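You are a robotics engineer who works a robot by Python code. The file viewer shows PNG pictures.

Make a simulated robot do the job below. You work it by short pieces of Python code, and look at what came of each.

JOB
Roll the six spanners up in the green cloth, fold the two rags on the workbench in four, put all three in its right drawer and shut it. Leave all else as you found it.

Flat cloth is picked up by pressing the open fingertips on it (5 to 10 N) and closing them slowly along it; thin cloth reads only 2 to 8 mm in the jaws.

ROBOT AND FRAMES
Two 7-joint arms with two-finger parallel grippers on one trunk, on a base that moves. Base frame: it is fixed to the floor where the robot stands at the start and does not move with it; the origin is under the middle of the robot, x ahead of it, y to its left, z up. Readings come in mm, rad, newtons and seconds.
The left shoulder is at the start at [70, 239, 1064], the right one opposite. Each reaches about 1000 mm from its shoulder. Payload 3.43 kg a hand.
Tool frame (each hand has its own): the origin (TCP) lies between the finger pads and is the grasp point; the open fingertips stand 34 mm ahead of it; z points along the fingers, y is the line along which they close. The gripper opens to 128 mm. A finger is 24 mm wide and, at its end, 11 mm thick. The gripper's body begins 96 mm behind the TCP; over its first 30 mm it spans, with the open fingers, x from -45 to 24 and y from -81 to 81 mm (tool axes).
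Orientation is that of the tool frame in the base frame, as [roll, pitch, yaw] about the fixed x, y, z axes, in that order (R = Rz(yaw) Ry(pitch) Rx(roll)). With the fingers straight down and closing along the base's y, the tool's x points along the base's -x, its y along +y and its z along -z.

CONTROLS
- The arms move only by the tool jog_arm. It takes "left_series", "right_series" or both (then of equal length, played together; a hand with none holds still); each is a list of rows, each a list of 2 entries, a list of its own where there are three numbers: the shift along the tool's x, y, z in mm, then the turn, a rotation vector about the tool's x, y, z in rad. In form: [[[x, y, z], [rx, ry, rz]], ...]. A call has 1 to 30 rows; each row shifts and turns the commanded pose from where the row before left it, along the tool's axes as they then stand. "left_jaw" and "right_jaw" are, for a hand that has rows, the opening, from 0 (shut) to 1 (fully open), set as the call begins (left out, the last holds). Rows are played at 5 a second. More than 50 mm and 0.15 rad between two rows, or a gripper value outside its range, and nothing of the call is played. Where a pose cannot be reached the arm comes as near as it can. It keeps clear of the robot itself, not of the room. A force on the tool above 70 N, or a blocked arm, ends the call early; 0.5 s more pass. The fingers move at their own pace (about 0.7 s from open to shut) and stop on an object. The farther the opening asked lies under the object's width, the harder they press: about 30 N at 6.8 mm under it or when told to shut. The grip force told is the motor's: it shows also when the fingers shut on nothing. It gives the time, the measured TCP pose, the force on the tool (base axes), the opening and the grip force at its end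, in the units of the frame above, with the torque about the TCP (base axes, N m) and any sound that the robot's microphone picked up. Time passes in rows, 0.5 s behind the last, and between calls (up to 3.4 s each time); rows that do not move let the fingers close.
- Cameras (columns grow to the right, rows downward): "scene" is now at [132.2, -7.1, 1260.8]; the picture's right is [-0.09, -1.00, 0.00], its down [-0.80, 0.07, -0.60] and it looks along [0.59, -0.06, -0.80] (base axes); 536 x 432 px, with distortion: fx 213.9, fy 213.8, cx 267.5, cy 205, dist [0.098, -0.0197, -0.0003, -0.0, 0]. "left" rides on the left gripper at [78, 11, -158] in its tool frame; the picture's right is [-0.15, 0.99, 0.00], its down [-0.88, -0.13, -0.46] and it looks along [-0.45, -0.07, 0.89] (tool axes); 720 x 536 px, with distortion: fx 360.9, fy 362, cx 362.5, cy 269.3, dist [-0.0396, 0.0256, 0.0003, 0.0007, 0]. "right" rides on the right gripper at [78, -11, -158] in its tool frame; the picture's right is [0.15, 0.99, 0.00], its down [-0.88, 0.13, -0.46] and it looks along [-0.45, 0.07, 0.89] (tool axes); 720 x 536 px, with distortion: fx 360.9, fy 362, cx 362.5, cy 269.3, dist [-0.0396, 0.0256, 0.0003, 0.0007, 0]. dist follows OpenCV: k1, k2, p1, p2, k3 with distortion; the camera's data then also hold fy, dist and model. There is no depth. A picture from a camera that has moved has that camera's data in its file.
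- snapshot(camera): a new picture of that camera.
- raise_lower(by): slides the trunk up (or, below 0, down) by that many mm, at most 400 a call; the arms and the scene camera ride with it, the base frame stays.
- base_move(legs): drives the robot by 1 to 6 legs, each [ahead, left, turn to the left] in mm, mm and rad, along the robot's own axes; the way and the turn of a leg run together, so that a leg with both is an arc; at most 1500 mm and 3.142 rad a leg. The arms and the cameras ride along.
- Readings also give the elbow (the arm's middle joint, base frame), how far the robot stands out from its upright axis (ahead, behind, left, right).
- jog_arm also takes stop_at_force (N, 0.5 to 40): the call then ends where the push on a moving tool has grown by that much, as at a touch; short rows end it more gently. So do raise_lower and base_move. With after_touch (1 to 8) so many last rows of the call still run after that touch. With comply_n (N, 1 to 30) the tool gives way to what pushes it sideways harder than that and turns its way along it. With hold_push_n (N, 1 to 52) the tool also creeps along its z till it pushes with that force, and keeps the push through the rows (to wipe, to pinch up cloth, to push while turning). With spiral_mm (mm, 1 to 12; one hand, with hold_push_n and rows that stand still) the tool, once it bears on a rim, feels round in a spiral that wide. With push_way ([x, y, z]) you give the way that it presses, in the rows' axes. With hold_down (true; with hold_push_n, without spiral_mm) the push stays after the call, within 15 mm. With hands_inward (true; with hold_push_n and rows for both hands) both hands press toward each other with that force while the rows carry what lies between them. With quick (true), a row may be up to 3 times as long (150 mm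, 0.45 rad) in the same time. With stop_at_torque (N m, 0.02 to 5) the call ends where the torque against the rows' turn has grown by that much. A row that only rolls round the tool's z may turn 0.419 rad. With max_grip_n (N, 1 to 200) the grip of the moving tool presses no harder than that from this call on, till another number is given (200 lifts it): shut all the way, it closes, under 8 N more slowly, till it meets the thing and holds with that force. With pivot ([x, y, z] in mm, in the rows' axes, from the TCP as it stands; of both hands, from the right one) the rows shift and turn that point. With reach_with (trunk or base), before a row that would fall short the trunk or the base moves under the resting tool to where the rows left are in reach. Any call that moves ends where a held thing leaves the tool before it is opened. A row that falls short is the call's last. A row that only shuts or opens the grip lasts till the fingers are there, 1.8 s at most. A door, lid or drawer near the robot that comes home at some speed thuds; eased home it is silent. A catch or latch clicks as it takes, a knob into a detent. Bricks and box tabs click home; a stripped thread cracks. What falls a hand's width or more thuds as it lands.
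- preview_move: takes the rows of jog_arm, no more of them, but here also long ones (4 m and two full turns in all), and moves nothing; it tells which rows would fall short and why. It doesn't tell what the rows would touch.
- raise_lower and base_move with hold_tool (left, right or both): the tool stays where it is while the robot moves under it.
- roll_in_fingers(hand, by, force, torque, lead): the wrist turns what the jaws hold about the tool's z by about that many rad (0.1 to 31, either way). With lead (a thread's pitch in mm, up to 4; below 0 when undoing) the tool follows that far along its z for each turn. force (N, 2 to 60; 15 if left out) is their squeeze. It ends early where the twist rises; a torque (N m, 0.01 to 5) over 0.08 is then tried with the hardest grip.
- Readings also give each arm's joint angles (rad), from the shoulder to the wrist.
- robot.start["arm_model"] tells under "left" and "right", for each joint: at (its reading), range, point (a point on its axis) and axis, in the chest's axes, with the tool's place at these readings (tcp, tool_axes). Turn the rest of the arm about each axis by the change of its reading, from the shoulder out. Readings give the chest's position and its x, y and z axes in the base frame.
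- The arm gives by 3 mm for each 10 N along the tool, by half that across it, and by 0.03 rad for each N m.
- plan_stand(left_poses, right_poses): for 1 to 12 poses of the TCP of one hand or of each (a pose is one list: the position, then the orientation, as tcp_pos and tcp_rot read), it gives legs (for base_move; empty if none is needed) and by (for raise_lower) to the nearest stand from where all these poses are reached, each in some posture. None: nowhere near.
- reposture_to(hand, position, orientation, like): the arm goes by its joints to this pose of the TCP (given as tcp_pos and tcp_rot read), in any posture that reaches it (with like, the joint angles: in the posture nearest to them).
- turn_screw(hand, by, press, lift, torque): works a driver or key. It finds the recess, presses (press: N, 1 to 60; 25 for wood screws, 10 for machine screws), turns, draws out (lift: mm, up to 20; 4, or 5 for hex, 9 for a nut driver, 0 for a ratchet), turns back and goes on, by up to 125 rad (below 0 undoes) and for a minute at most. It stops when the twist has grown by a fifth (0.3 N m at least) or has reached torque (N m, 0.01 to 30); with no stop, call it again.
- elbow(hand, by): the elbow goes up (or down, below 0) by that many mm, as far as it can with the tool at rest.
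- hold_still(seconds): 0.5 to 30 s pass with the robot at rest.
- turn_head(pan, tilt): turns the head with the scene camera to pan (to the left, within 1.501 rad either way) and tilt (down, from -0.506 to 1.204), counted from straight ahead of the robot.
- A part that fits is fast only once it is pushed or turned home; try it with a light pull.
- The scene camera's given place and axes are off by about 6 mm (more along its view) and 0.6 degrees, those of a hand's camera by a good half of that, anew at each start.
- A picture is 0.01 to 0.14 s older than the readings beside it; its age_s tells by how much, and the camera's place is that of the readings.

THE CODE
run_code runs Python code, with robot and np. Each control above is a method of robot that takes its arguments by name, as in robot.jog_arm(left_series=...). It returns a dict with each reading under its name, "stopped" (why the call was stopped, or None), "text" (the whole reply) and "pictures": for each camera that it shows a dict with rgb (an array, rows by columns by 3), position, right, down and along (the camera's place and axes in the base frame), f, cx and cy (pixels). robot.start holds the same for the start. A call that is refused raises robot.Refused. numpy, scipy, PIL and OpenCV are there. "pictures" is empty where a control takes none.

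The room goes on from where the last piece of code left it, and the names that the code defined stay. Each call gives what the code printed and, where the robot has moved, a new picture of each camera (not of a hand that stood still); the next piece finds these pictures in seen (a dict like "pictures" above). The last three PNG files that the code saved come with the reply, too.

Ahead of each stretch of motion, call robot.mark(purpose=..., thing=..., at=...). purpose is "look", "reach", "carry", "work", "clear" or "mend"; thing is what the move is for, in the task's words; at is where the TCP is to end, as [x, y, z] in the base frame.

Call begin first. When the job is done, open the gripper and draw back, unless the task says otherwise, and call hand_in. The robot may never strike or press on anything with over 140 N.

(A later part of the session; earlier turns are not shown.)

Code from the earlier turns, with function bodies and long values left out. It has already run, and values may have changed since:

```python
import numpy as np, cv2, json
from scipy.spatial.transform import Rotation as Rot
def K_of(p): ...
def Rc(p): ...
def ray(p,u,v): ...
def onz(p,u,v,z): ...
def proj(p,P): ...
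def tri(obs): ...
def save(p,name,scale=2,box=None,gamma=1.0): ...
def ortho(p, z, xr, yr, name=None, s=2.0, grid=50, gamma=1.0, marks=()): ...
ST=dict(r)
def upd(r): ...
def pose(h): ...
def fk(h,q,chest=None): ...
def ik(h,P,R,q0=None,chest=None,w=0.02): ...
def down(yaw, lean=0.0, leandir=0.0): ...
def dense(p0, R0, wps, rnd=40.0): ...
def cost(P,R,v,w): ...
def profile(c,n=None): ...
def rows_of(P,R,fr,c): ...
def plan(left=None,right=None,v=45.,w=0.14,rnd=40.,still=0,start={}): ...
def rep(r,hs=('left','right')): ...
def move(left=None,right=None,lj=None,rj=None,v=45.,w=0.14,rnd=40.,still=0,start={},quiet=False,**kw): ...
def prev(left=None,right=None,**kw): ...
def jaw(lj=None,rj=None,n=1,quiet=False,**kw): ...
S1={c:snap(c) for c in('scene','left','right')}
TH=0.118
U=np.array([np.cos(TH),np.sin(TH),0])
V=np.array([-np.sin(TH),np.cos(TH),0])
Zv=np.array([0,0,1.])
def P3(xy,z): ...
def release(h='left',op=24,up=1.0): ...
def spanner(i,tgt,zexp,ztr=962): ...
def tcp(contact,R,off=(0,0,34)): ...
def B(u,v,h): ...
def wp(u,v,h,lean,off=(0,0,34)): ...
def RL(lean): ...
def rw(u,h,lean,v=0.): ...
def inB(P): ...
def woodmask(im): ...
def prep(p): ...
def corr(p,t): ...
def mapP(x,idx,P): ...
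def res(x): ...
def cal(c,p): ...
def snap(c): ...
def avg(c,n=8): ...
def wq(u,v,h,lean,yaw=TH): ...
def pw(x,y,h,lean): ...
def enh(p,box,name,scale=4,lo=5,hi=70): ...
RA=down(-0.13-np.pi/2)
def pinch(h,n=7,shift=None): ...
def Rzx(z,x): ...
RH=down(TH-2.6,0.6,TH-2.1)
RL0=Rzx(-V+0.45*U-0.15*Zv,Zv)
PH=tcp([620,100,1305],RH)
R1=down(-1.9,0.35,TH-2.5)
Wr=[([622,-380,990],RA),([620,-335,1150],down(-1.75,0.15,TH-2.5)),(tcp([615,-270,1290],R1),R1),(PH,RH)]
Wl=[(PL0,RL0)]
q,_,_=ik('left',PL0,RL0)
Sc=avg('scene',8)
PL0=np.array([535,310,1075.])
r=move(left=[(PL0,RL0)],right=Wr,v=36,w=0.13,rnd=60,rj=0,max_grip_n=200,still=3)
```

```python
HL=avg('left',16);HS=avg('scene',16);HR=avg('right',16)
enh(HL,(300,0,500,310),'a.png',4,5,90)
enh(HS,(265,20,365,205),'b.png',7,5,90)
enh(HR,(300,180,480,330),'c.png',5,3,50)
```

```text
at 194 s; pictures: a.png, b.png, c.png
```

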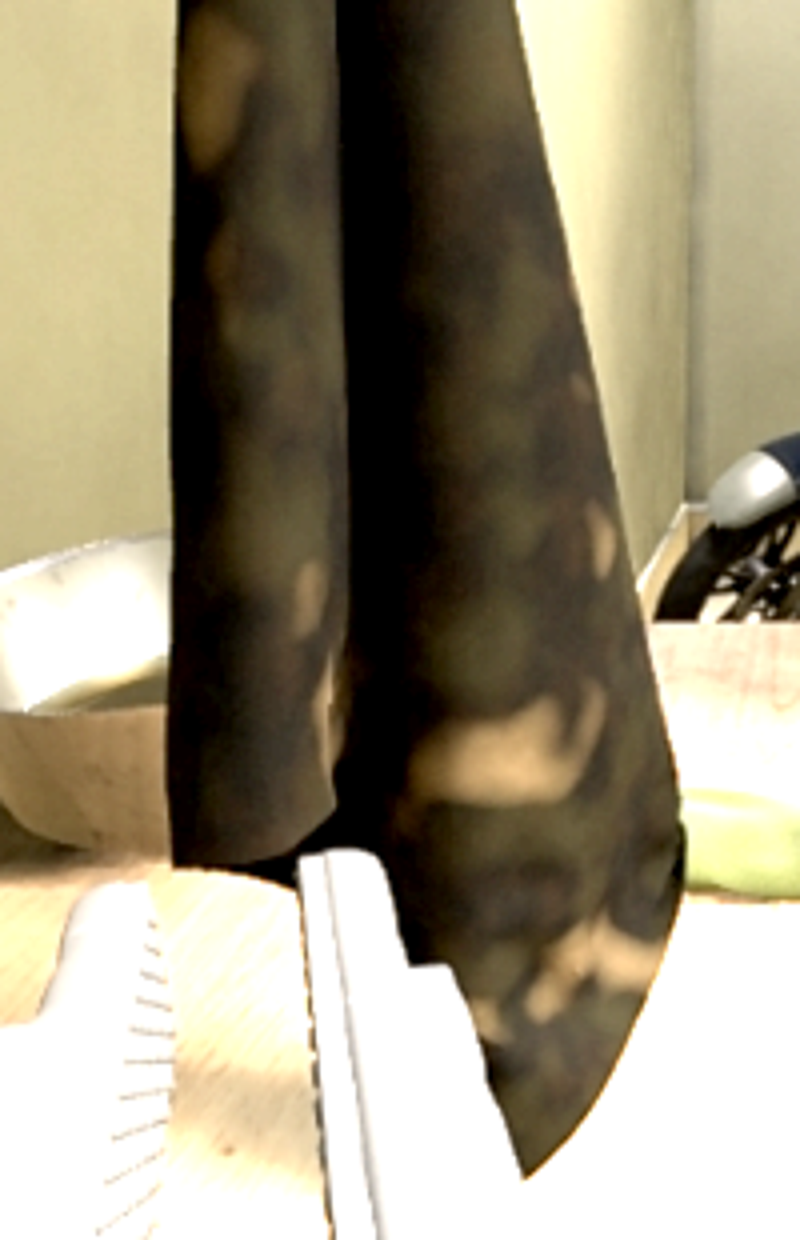

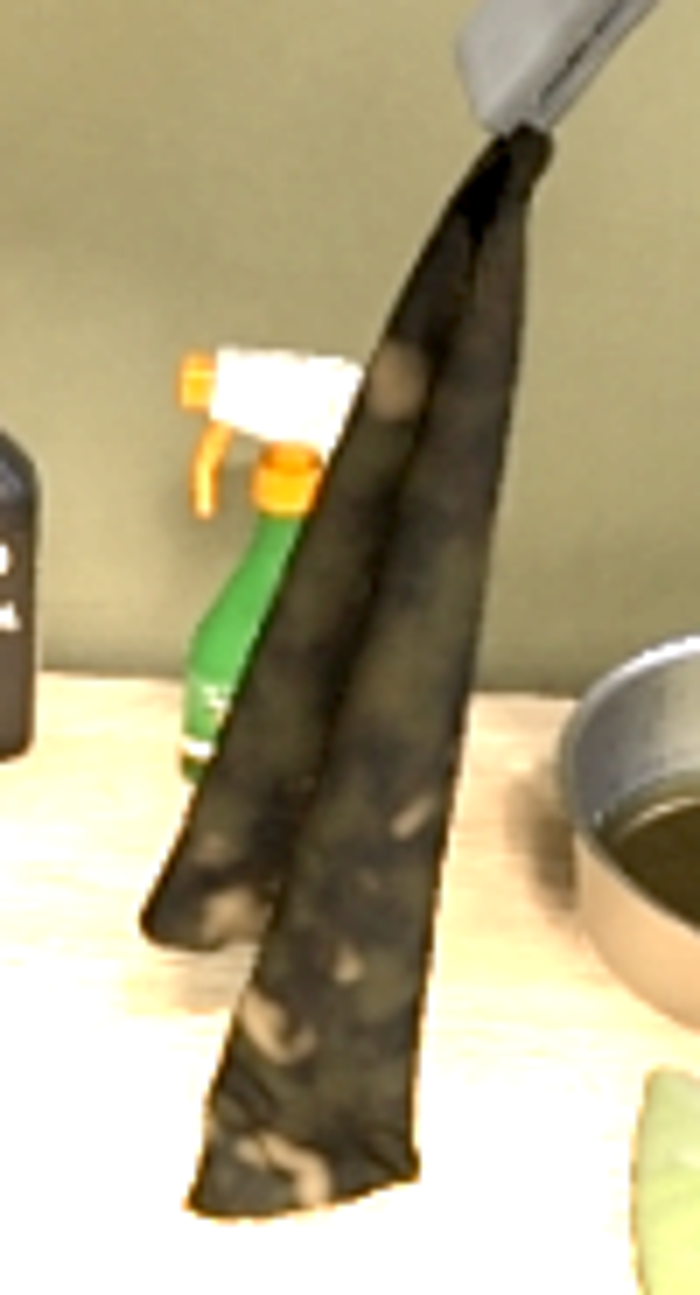

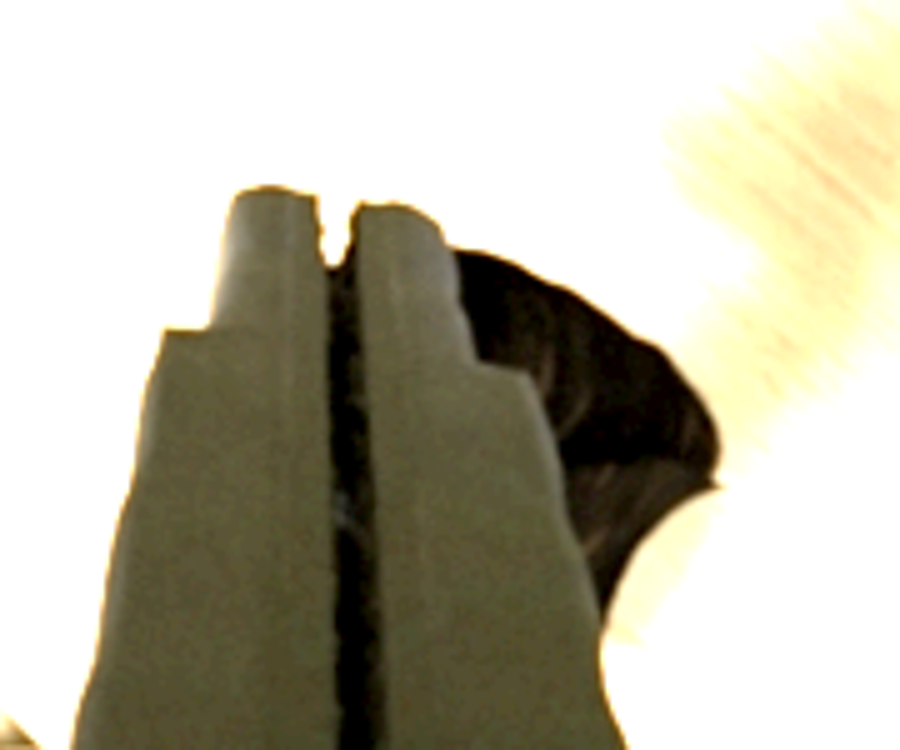

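```python
p,R=pose('right');G=p+R.apply([-10,0,34]);print('grip',G)
def epi(p1,uv,p2,zs):
    return [(z,np.round(proj(p2,onz(p1,*uv,z))[0],0).tolist(),np.round(onz(p1,*uv,z)).tolist()) for z in zs]
for nm,uv in[('near right',(324.3,186.4)),('near left',(292,192.5)),('far left',(285.5,152))]:
    print(nm)
    for e in epi(HS,uv,HL,range(900,1090,20)):print('  ',e)
```

```text
grip [ 613.09   94.42 1296.66]
near right
   (900, [422.0, 244.0], [624.0, 28.0, 900.0])
   (920, [433.0, 235.0], [606.0, 31.0, 920.0])
   (940, [445.0, 224.0], [588.0, 34.0, 940.0])
   (960, [458.0, 213.0], [570.0, 37.0, 960.0])
   (980, [473.0, 201.0], [551.0, 40.0, 980.0])
   (1000, [489.0, 187.0], [533.0, 43.0, 1000.0])
   (1020, [507.0, 172.0], [515.0, 46.0, 1020.0])
   (1040, [528.0, 155.0], [497.0, 49.0, 1040.0])
   (1060, [551.0, 135.0], [478.0, 52.0, 1060.0])
   (1080, [577.0, 113.0], [460.0, 55.0, 1080.0])
near left
   (900, [429.0, 295.0], [575.0, 129.0, 900.0])
   (920, [443.0, 284.0], [558.0, 128.0, 920.0])
   (940, [457.0, 272.0], [542.0, 127.0, 940.0])
   (960, [474.0, 259.0], [525.0, 127.0, 960.0])
   (980, [492.0, 244.0], [509.0, 126.0, 980.0])
   (1000, [512.0, 227.0], [492.0, 126.0, 1000.0])
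   (1020, [535.0, 209.0], [476.0, 125.0, 1020.0])
   (1040, [560.0, 189.0], [460.0, 124.0, 1040.0])
   (1060, [589.0, 165.0], [443.0, 124.0, 1060.0])
   (1080, [623.0, 138.0], [427.0, 123.0, 1080.0])
far left
   (900, [276.0, 288.0], [764.0, 184.0, 900.0])
   (920, [287.0, 278.0], [741.0, 182.0, 920.0])
   (940, [299.0, 268.0], [717.0, 179.0, 940.0])
   (960, [312.0, 256.0], [694.0, 176.0, 960.0])
   (980, [326.0, 243.0], [671.0, 174.0, 980.0])
   (1000, [343.0, 228.0], [647.0, 171.0, 1000.0])
   (1020, [361.0, 212.0], [624.0, 168.0, 1020.0])
   (1040, [381.0, 194.0], [601.0, 166.0, 1040.0])
   (1060, [404.0, 173.0], [577.0, 163.0, 1060.0])
   (1080, [431.0, 149.0], [554.0, 160.0, 1080.0])
at 194 s; pictures: none, as the robot has not moved
```

```python
p,R=pose('right')
R2=R*Rot.from_rotvec([0,0,2.2])
P2=tcp([630,85,1340],R2)
robot.mark(purpose='work',thing='turn the dark rag to offer its next corner to the left hand',at=P2.tolist())
prev(right=[(P2,R2)])
r=move(right=[(P2,R2)],w=0.14,still=5)
HL=avg('left',16);HS=avg('scene',16);HR=avg('right',16)
enh(HL,(260,0,520,310),'a.png',4,5,90)
enh(HS,(255,0,375,205),'b.png',6,5,90)
```

```text
every row is in reach
t=198.9 stopped=None
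 right pos [622.0, 67.2, 1368.3] rot [-2.854, 0.532, -1.457] F [-0.4, 2.8, -1.3] open 1.8 grip 8.9 q [2.12, 0.65, -1.56, 1.64, -1.11, 1.28, 2.71] left_mean force: [1.53, 1.0, -0.72] right_mean force: [-0.31, 2.81, -1.34] right joints allow a turn about the tool's z of: [0.349, -5.76]
at 199 s; pictures: scene, right, a.png, b.png
```

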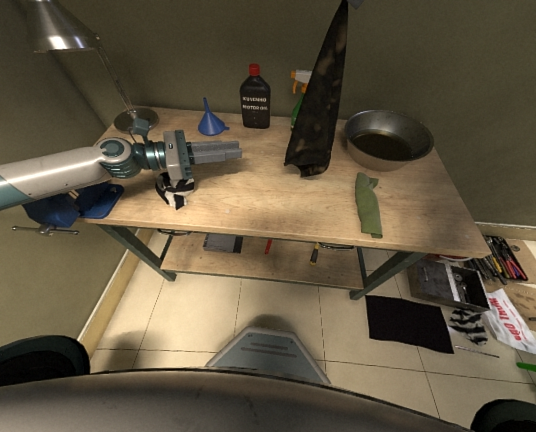

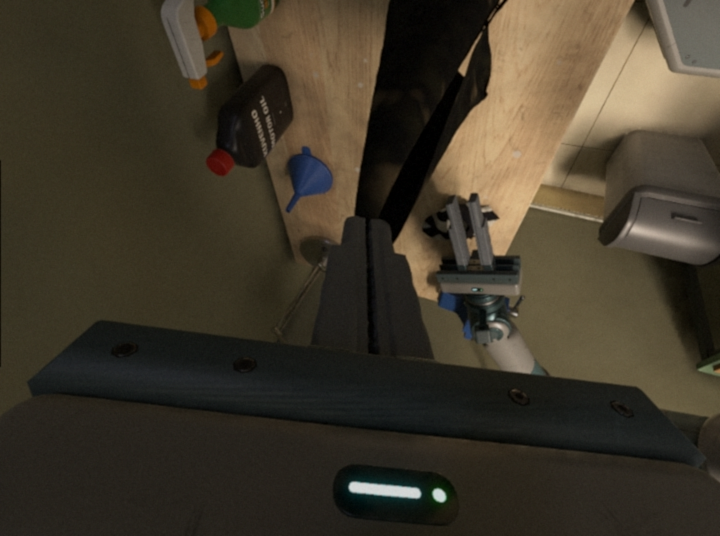

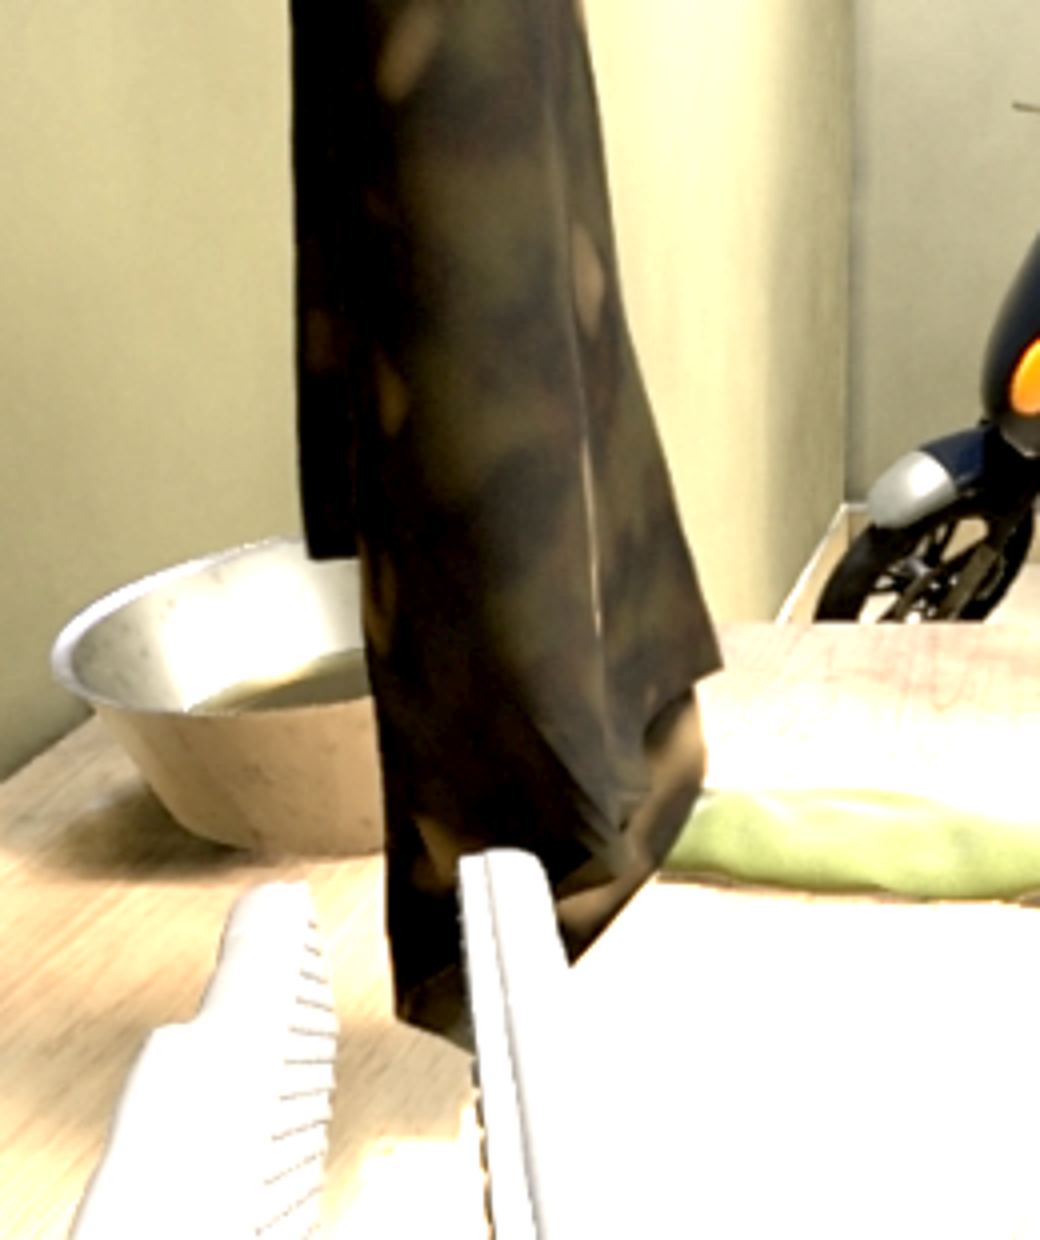

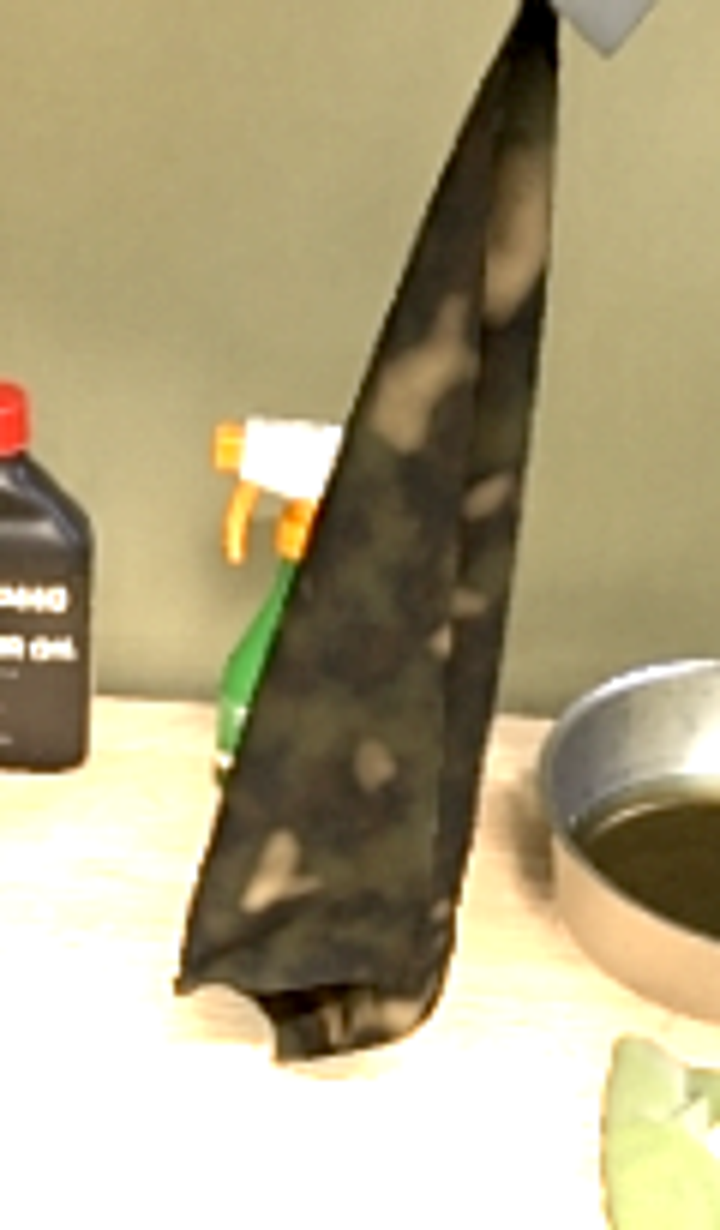

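```python
enh(HR,(340,0,530,250),'c.png',5,3,50)
enh(HS,(275,120,345,190),'b.png',14,5,90)
enh(HL,(340,120,460,280),'a.png',7,5,90)
for nm,uv in[('C',(440.2,167)),('bottom-left',(359,254)),('crease',(413,215)),('B',(337,139)),('r bump',(436.5,196))]:
    print(nm)
    o=np.array(HL['position']);d=ray(HL,*uv)
    for t in range(340,520,20):
        P=o+d*t;print('  ',np.round(P),np.round(proj(HS,P)[0],1),np.round(proj(HR,P)[0],1))
```

```text
C
   [ 557.  131. 1054.] [295.9 160.4] [500.9  91.7]
   [ 564.  113. 1047.] [302.5 161.8] [502.6  71.3]
   [ 570.   96. 1041.] [309. 163.] [504.4  49.8]
   [ 577.   78. 1034.] [315.3 164.3] [506.4  27. ]
   [ 583.   61. 1027.] [321.5 165.5] [508.5   2.7]
   [ 590.   43. 1020.] [327.6 166.7] [510.9 -23.2]
   [ 596.   25. 1013.] [333.5 167.9] [513.5 -51.1]
   [ 603.    8. 1006.] [339.3 169. ] [516.6 -81.4]
   [609. -10. 999.] [345.1 170.1] [ 520.2 -114.7]
bottom-left
   [614. 196. 991.] [275.3 160. ] [445.1 100.5]
   [624. 183. 981.] [280.1 161.1] [442.6  84.9]
   [634. 169. 970.] [284.7 162.2] [440.  69.]
   [644. 155. 959.] [289.2 163.3] [437.4  52.8]
   [654. 141. 949.] [293.5 164.3] [434.7  36.2]
   [664. 128. 938.] [297.7 165.3] [432.   19.3]
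   [673. 114. 927.] [301.7 166.2] [429.3   2. ]
   [683. 100. 917.] [305.6 167.1] [426.5 -15.7]
   [693.  86. 906.] [309.4 168. ] [423.6 -33.9]
crease
   [ 575.  156. 1017.] [286.6 164.7] [481.5  91. ]
   [ 583.  140. 1008.] [292.2 166.1] [481.5  72.7]
   [590. 124. 999.] [297.8 167.5] [481.5  53.7]
   [598. 108. 990.] [303.1 168.8] [481.5  34. ]
   [605.  92. 980.] [308.4 170.1] [481.6  13.5]
   [613.  76. 971.] [313.4 171.4] [481.7  -7.9]
   [620.  60. 962.] [318.4 172.6] [481.8 -30.4]
   [628.  44. 953.] [323.2 173.7] [482.1 -54. ]
   [635.  27. 944.] [327.9 174.9] [482.4 -78.9]
B
   [ 640.  163. 1088.] [290.2 128.7] [415.3 112.9]
   [ 652.  148. 1083.] [296.3 128.5] [409.8  95.2]
   [ 663.  132. 1078.] [302.2 128.4] [404.   76.7]
   [ 674.  116. 1073.] [308.  128.3] [397.9  57.3]
   [ 686.  101. 1068.] [313.7 128.1] [391.6  37. ]
   [ 697.   85. 1063.] [319.2 128. ] [384.9  15.6]
   [ 708.   69. 1058.] [324.6 127.8] [377.9  -7. ]
   [ 720.   54. 1053.] [329.8 127.7] [370.6 -30.9]
   [ 731.   38. 1048.] [335.  127.5] [362.8 -56.4]
r bump
   [ 558.  141. 1031.] [291.2 166.2] [499.2  89.6]
   [ 564.  124. 1023.] [297.3 167.8] [500.7  70.1]
   [ 570.  107. 1015.] [303.3 169.3] [502.3  49.8]
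   [ 577.   90. 1006.] [309.2 170.7] [503.9  28.4]
   [583.  73. 998.] [314.8 172.1] [505.7   6. ]
   [590.  56. 989.] [320.4 173.5] [507.7 -17.8]
   [596.  40. 981.] [325.8 174.8] [509.8 -43. ]
   [603.  23. 973.] [331.1 176.1] [512.3 -69.9]
   [609.   6. 964.] [336.3 177.4] [515.1 -98.9]
at 199 s; pictures: c.png, b.png, a.png
```

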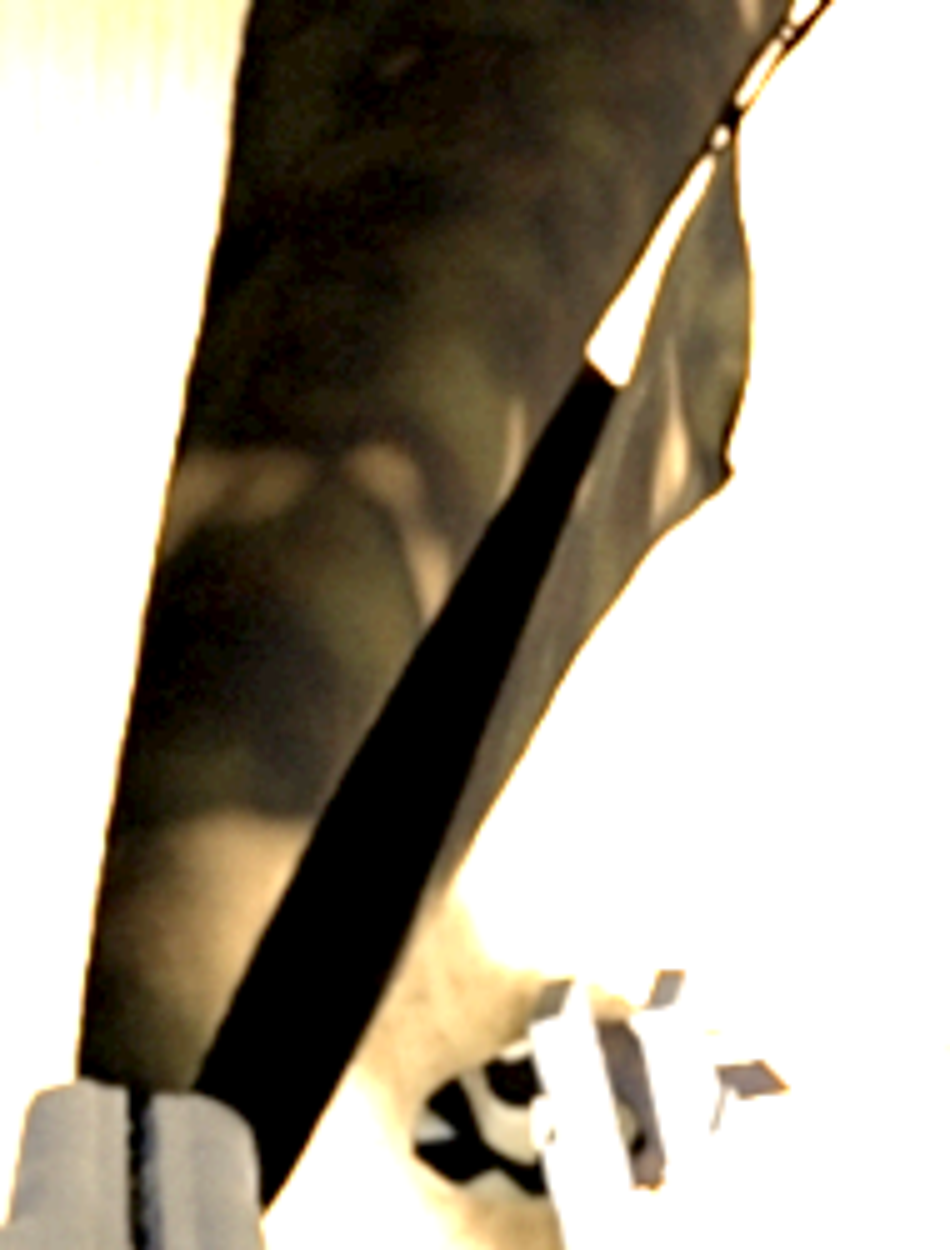

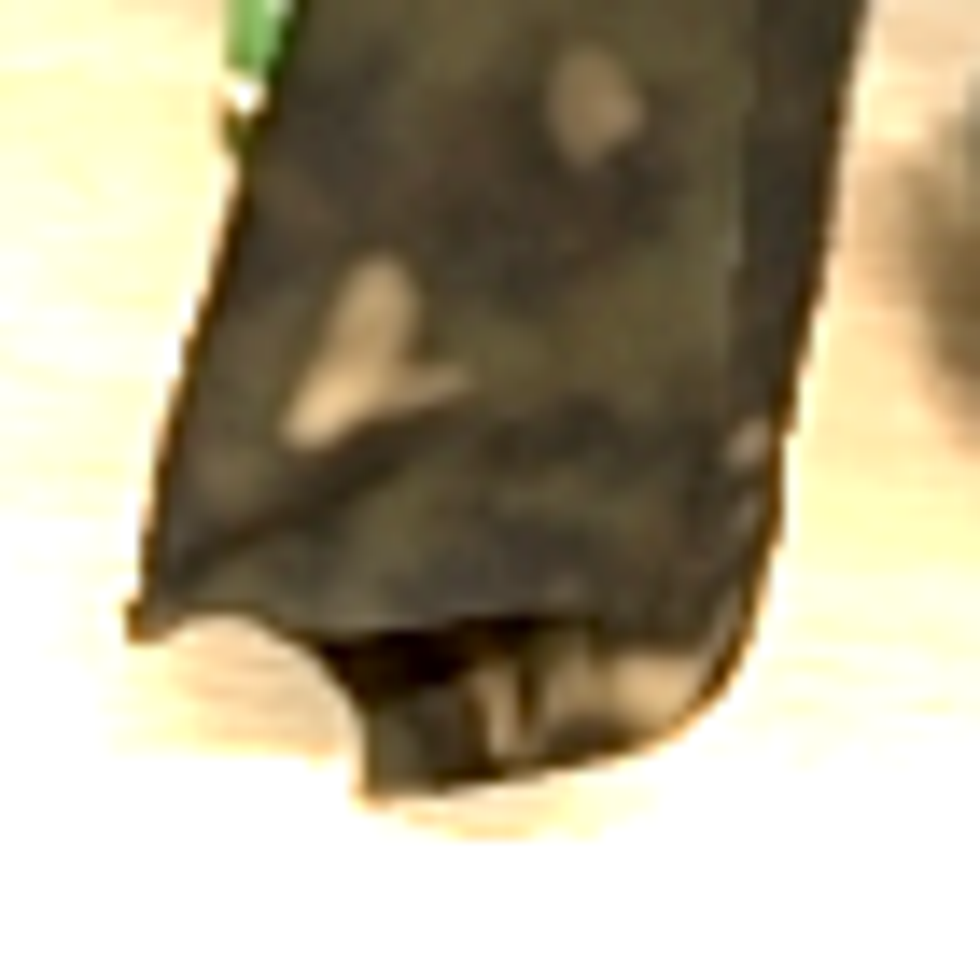

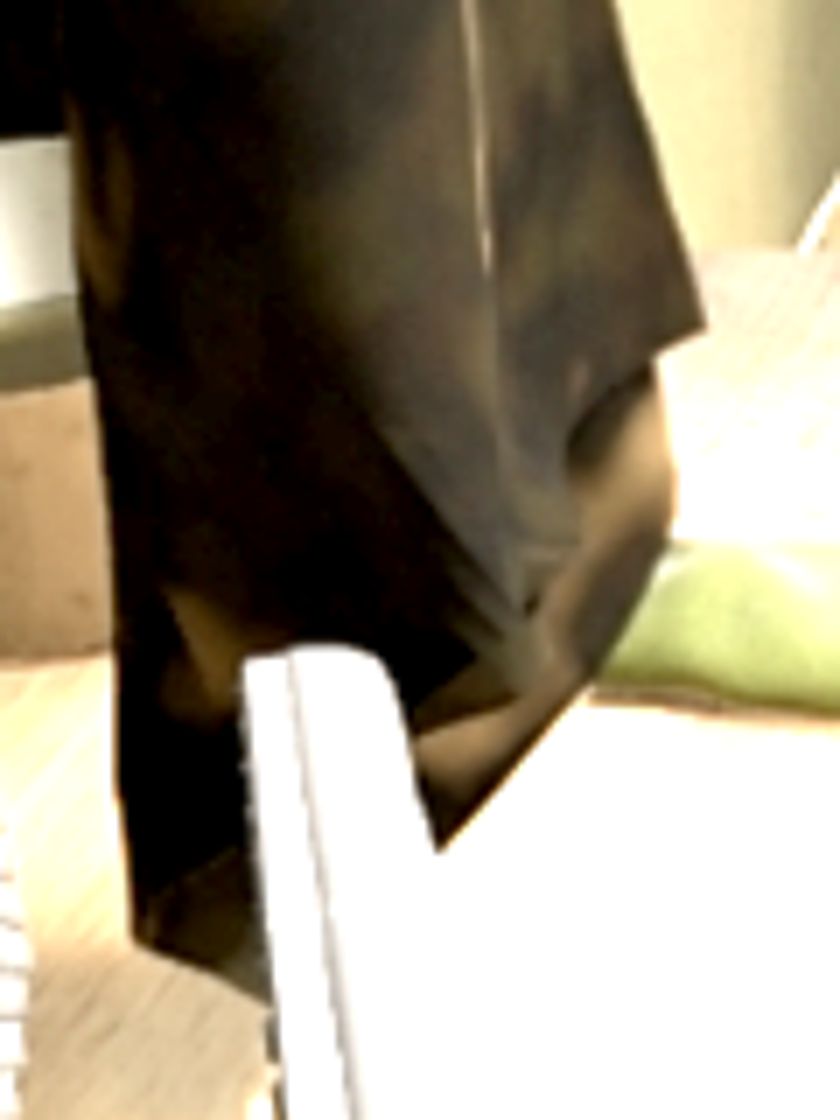

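```python
p,R=pose('right')
Ra=R*Rot.from_rotvec([0,0,-1.85]);Rb=R*Rot.from_rotvec([0,0,-3.7])
Pb=tcp([620,80,1360],Rb)
robot.mark(purpose='work',thing='turn the dark rag to offer its next corner to the left hand',at=Pb.tolist())
r=move(right=[(tcp([625,82,1350],Ra),Ra),(Pb,Rb)],w=0.148,still=4)
HL=avg('left',16);HS=avg('scene',16);HR=avg('right',16)
enh(HL,(260,0,520,310),'a.png',4,5,90)
enh(HS,(255,0,375,205),'b.png',6,5,90)
```

```text
t=205.9 stopped=None
 right pos [611.9, 63.3, 1387.5] rot [2.616, -0.311, 2.248] F [0.1, 2.5, -1.2] open 1.8 grip 8.4 q [1.89, 0.61, -1.14, 1.64, -1.29, 1.54, -0.88] left_mean force: [1.57, 1.01, -0.73] right_mean force: [0.01, 2.58, -1.05] right joints allow a turn about the tool's z of: [4.014, -2.094]
at 207 s; pictures: scene, right, a.png, b.png
```

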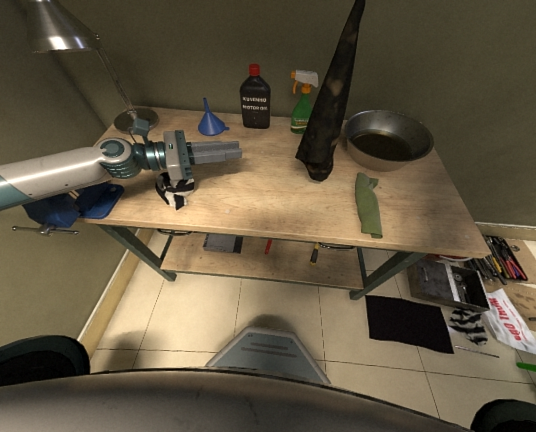

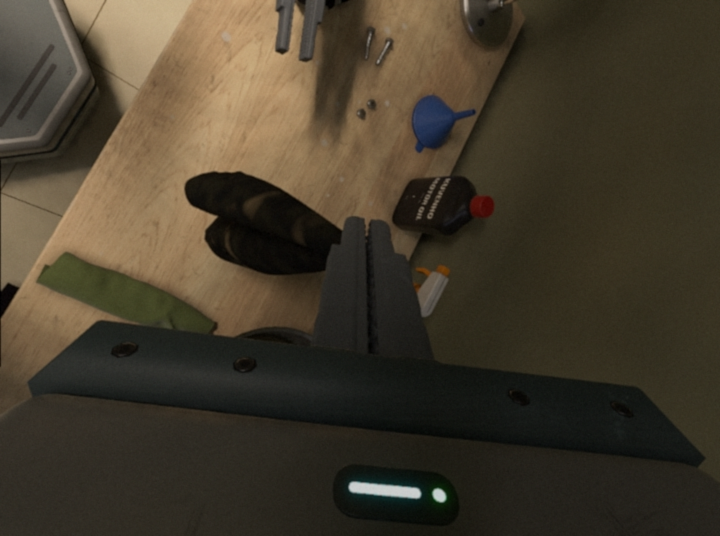

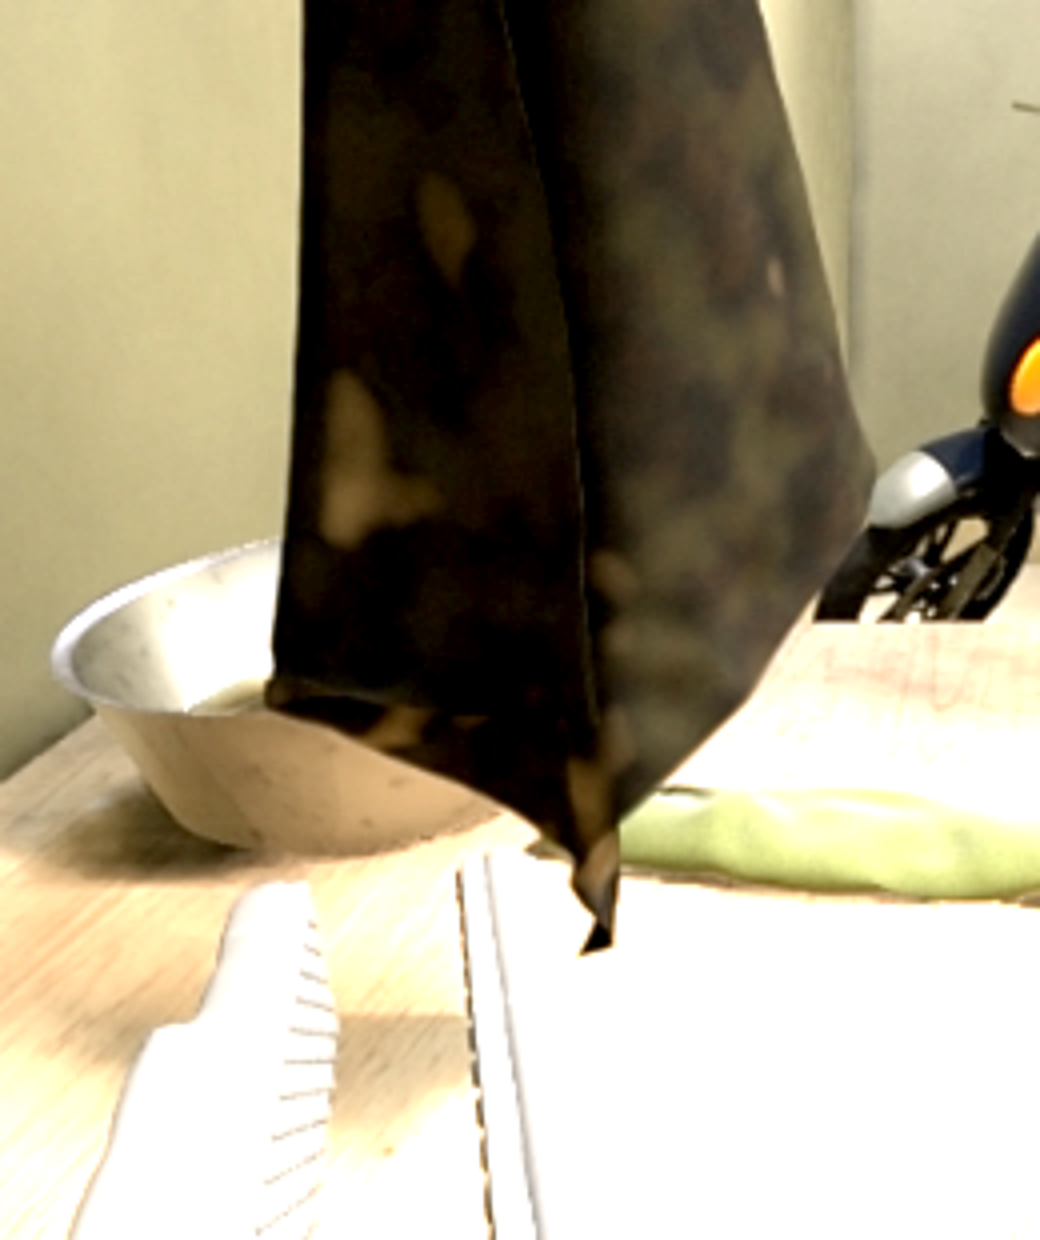

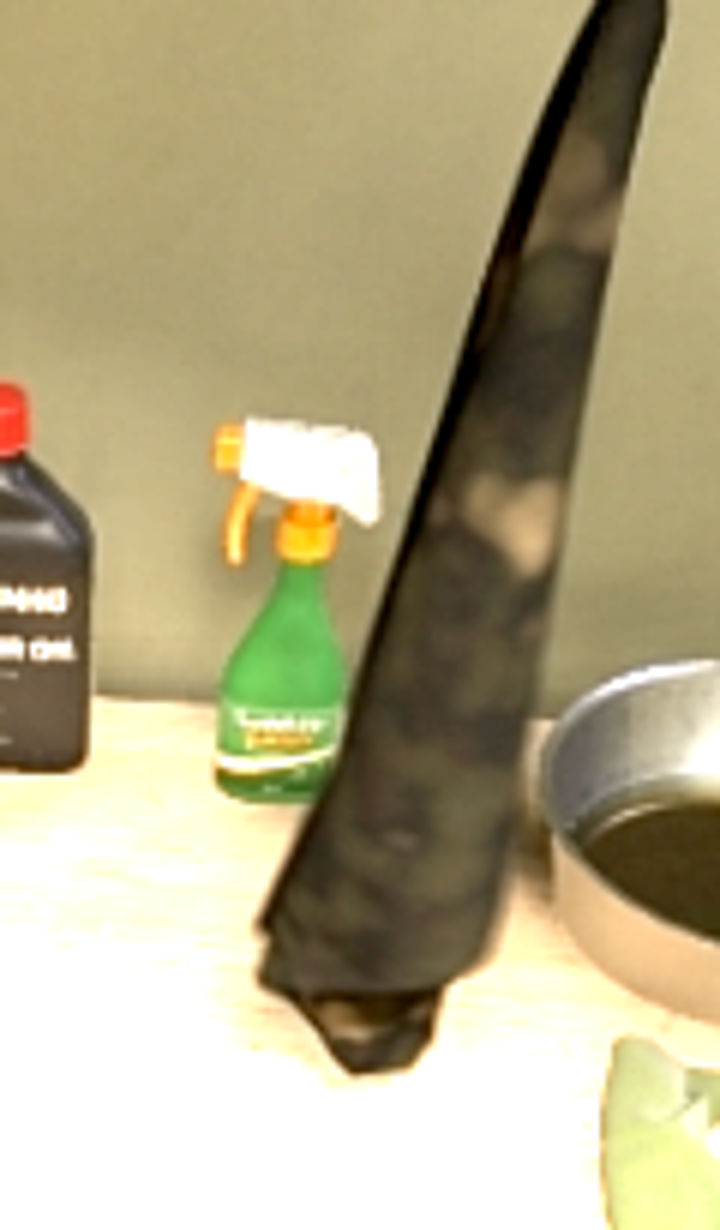

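```python
enh(HS,(285,125,345,185),'b.png',16,5,90)
enh(HL,(360,110,460,240),'a.png',8,3,60)
enh(HR,(170,150,350,290),'c.png',6,3,50)
print(tri([(HL,409.3,181.3),(HS,297.5,155)]))
for nm,uv in[('C',(409.3,181.3)),('hinge',(327,174)),('inner',(415,205)),('inner2',(447,174)),('B lobe',(479,122))]:
    print(nm)
    o=np.array(HL['position']);d=ray(HL,*uv)
    for t in range(340,480,20):
        P=o+d*t;print('  ',np.round(P),np.round(proj(HS,P)[0],1),np.round(proj(HR,P)[0],1))
```

```text
(array([ 590.55,  130.68, 1040.9 ]), [3.1757396974404153, 3.1757396974404113])
C
   [ 582.  145. 1045.] [291.7 156.4] [243.9 156.6]
   [ 590.  128. 1037.] [297.8 157.5] [240.1 171.2]
   [ 597.  112. 1030.] [303.8 158.5] [236.4 185.3]
   [ 605.   95. 1022.] [309.6 159.6] [232.8 199. ]
   [ 613.   78. 1015.] [315.3 160.5] [229.4 212.3]
   [ 621.   61. 1007.] [320.9 161.5] [226.1 225.2]
   [ 629.   45. 1000.] [326.3 162.4] [222.8 237.8]
hinge
   [ 647.  179. 1061.] [284.4 135. ] [301.  169.1]
   [ 659.  164. 1054.] [289.9 135.1] [299.7 183.4]
   [ 671.  149. 1048.] [295.3 135.3] [298.4 197.2]
   [ 682.  135. 1041.] [300.5 135.4] [297.1 210.6]
   [ 694.  120. 1035.] [305.6 135.5] [295.9 223.5]
   [ 706.  105. 1028.] [310.5 135.6] [294.8 236. ]
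   [ 718.   90. 1021.] [315.3 135.7] [293.7 248.1]
inner
   [ 575.  152. 1025.] [288.3 163.2] [238.8 150.6]
   [ 582.  135. 1016.] [294.2 164.5] [234.9 164.5]
   [ 590.  119. 1008.] [299.9 165.8] [231.1 177.9]
   [597. 102. 999.] [305.4 167.1] [227.4 190.9]
   [605.  86. 990.] [310.8 168.3] [223.9 203.5]
   [612.  70. 982.] [316.  169.5] [220.6 215.7]
   [620.  53. 973.] [321.1 170.7] [217.3 227.5]
inner2
   [ 551.  131. 1048.] [295.2 163.9] [217.4 148.2]
   [ 557.  114. 1041.] [301.8 165.4] [212.2 163.2]
   [ 563.   96. 1034.] [308.2 166.8] [207.2 177.7]
   [ 569.   78. 1026.] [314.4 168.2] [202.4 191.8]
   [ 575.   61. 1019.] [320.5 169.6] [197.7 205.6]
   [ 582.   43. 1012.] [326.6 170.9] [193.1 219. ]
   [ 588.   26. 1004.] [332.4 172.2] [188.7 232. ]
B lobe
   [ 530.  111. 1088.] [303.8 159.2] [196.2 144.7]
   [ 535.   93. 1083.] [311.4 160.6] [189.4 161.3]
   [ 539.   74. 1078.] [319.  161.9] [182.7 177.7]
   [ 544.   55. 1073.] [326.4 163.2] [176.2 193.7]
   [ 549.   36. 1068.] [333.7 164.5] [169.8 209.5]
   [ 554.   18. 1063.] [341.  165.7] [163.5 225. ]
   [ 559.   -1. 1058.] [348.1 167. ] [157.4 240.2]
at 207 s; pictures: b.png, a.png, c.png
```

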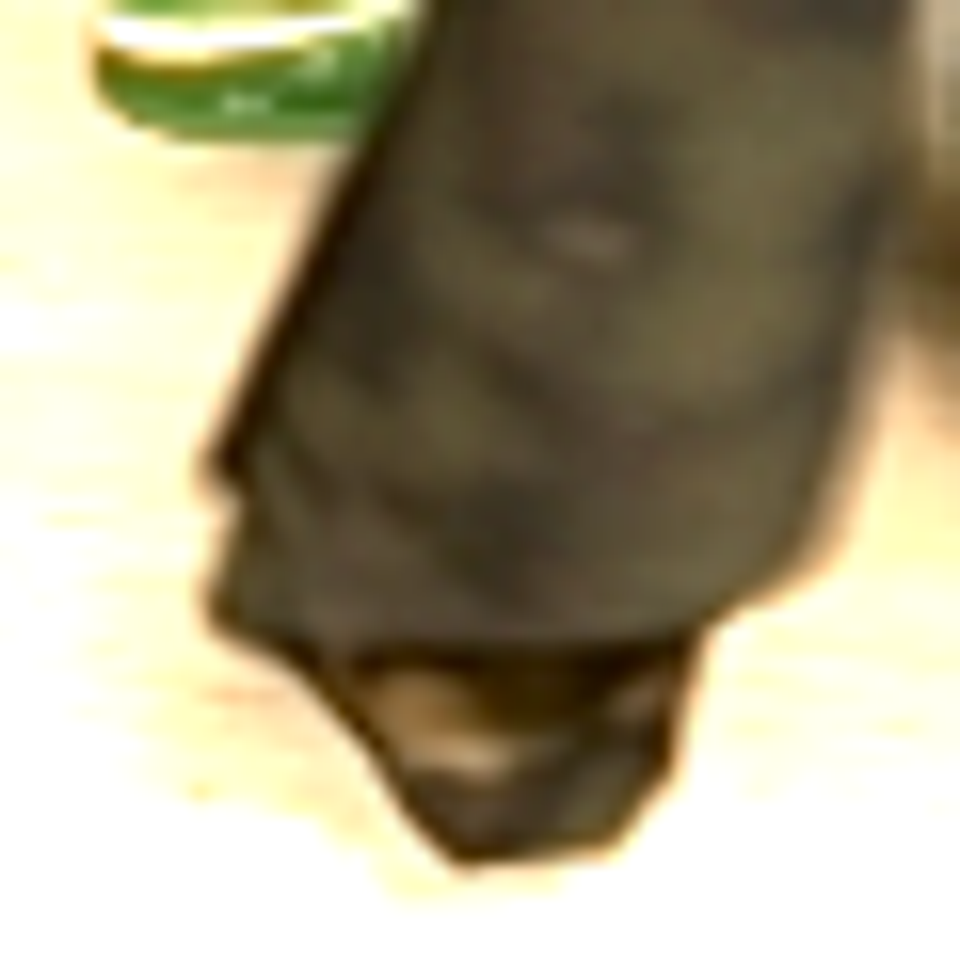

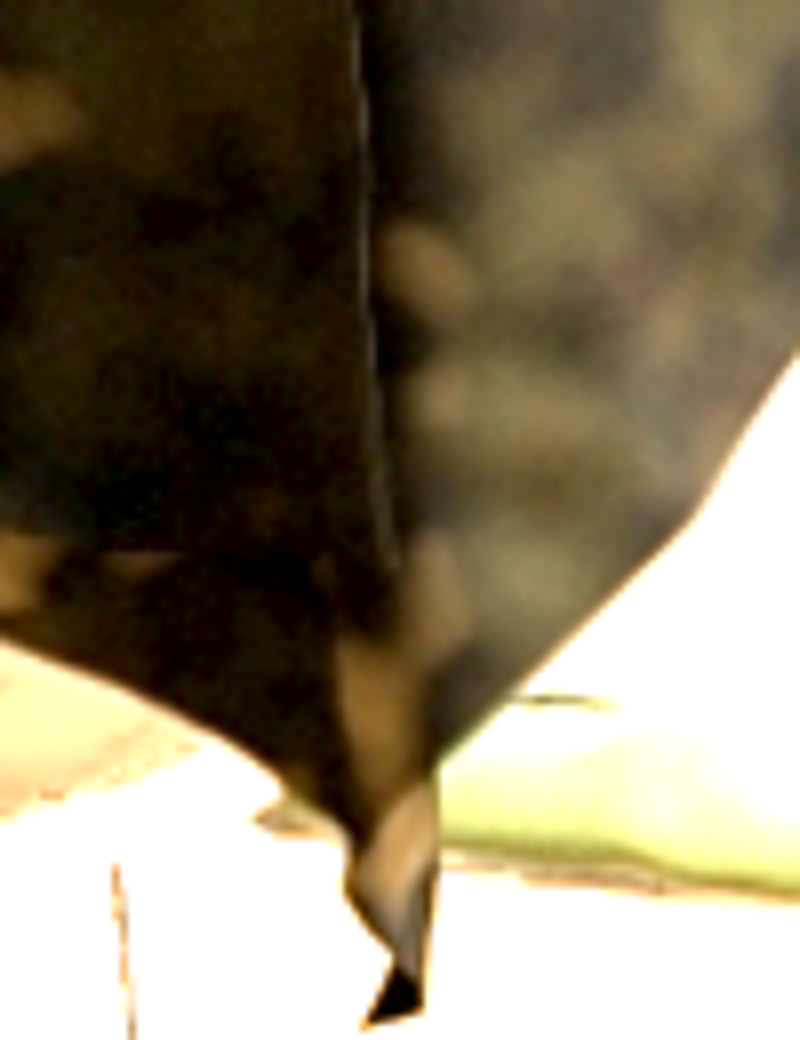

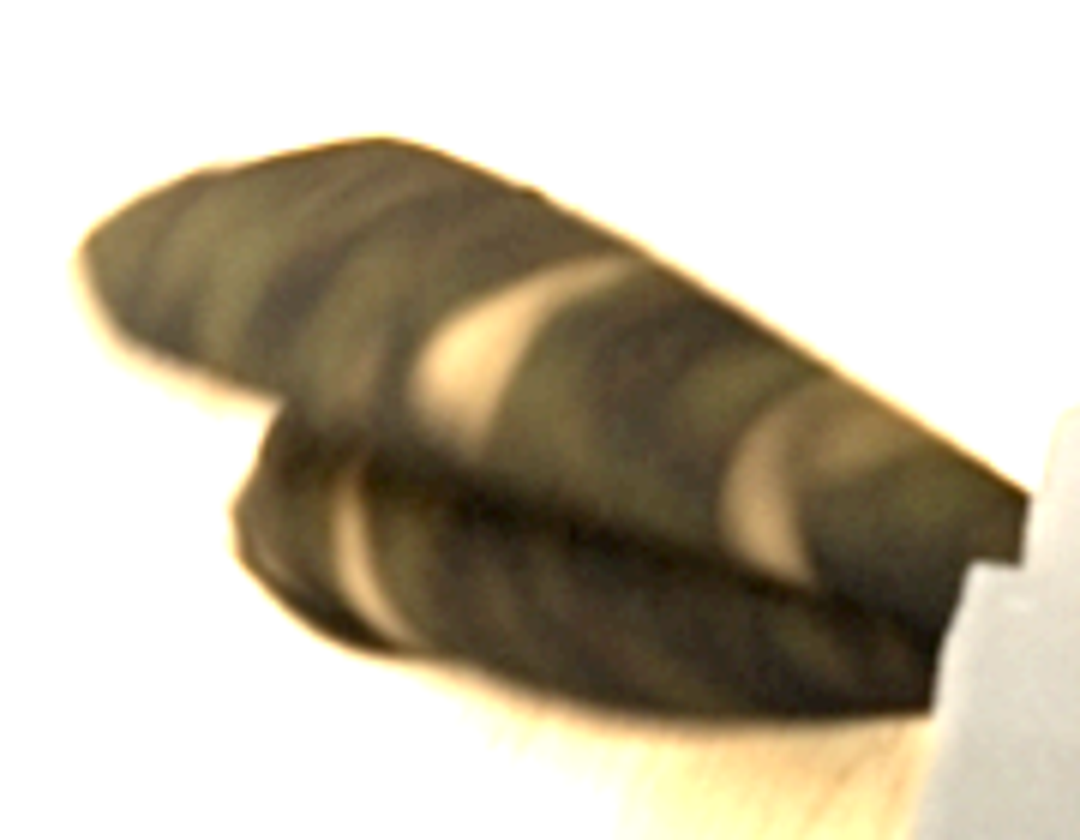

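```python
def hz(head,pitch): return Rzx([np.cos(head)*np.cos(pitch),np.sin(head)*np.cos(pitch),-np.sin(pitch)],Zv)
RC=hz(-0.05,0.17)
PC=tcp([525,136,1060],RC)
W=[([480,220,1072],hz(-0.55,0.16)),(PC,RC)]
print(ik('left',PC,RC));prev(left=W)
robot.mark(purpose='reach',thing='the next corner of the dark rag',at=PC.tolist())
r=move(left=W,lj=26,v=35,w=0.12,still=1);print(r['left_elbow'])
HL2=avg('left',16);enh(HL2,(230,0,490,310),'a.png',4,3,80)
```

```text
(array([ 0.59,  0.22, -1.26,  2.44,  2.51,  1.72,  0.92]), np.float64(0.0419802778927623), np.float64(0.00037992161215487483))
left hand would fall short: row 3, 4, 5 (row 3: joint 4 at its end (1 is at the shoulder); short by 36.0 mm and 0.209 rad; another posture of the arm reaches the last pose; with reach_with the robot looks for a place from which the rows are in reach)
t=212.2 stopped=None
 left pos [491.7, 228.9, 1070.6] rot [-3.135, -1.416, -0.611] F [2.1, 2.1, 0.5] open 26.0 grip 0.1 q [1.31, 0.92, -1.88, 2.52, 2.69, 0.93, 1.66] left hand out of reach, approached as far as the arm can: row 5 (row 5: joint 4 at its end (1 is at the shoulder); short by 13.0 mm and 0.07 rad) left joints allow a turn about the tool's z of: [5.061, -1.571]
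[261.0, 689.0, 1180.0]
at 213 s; pictures: scene, left, a.png
```

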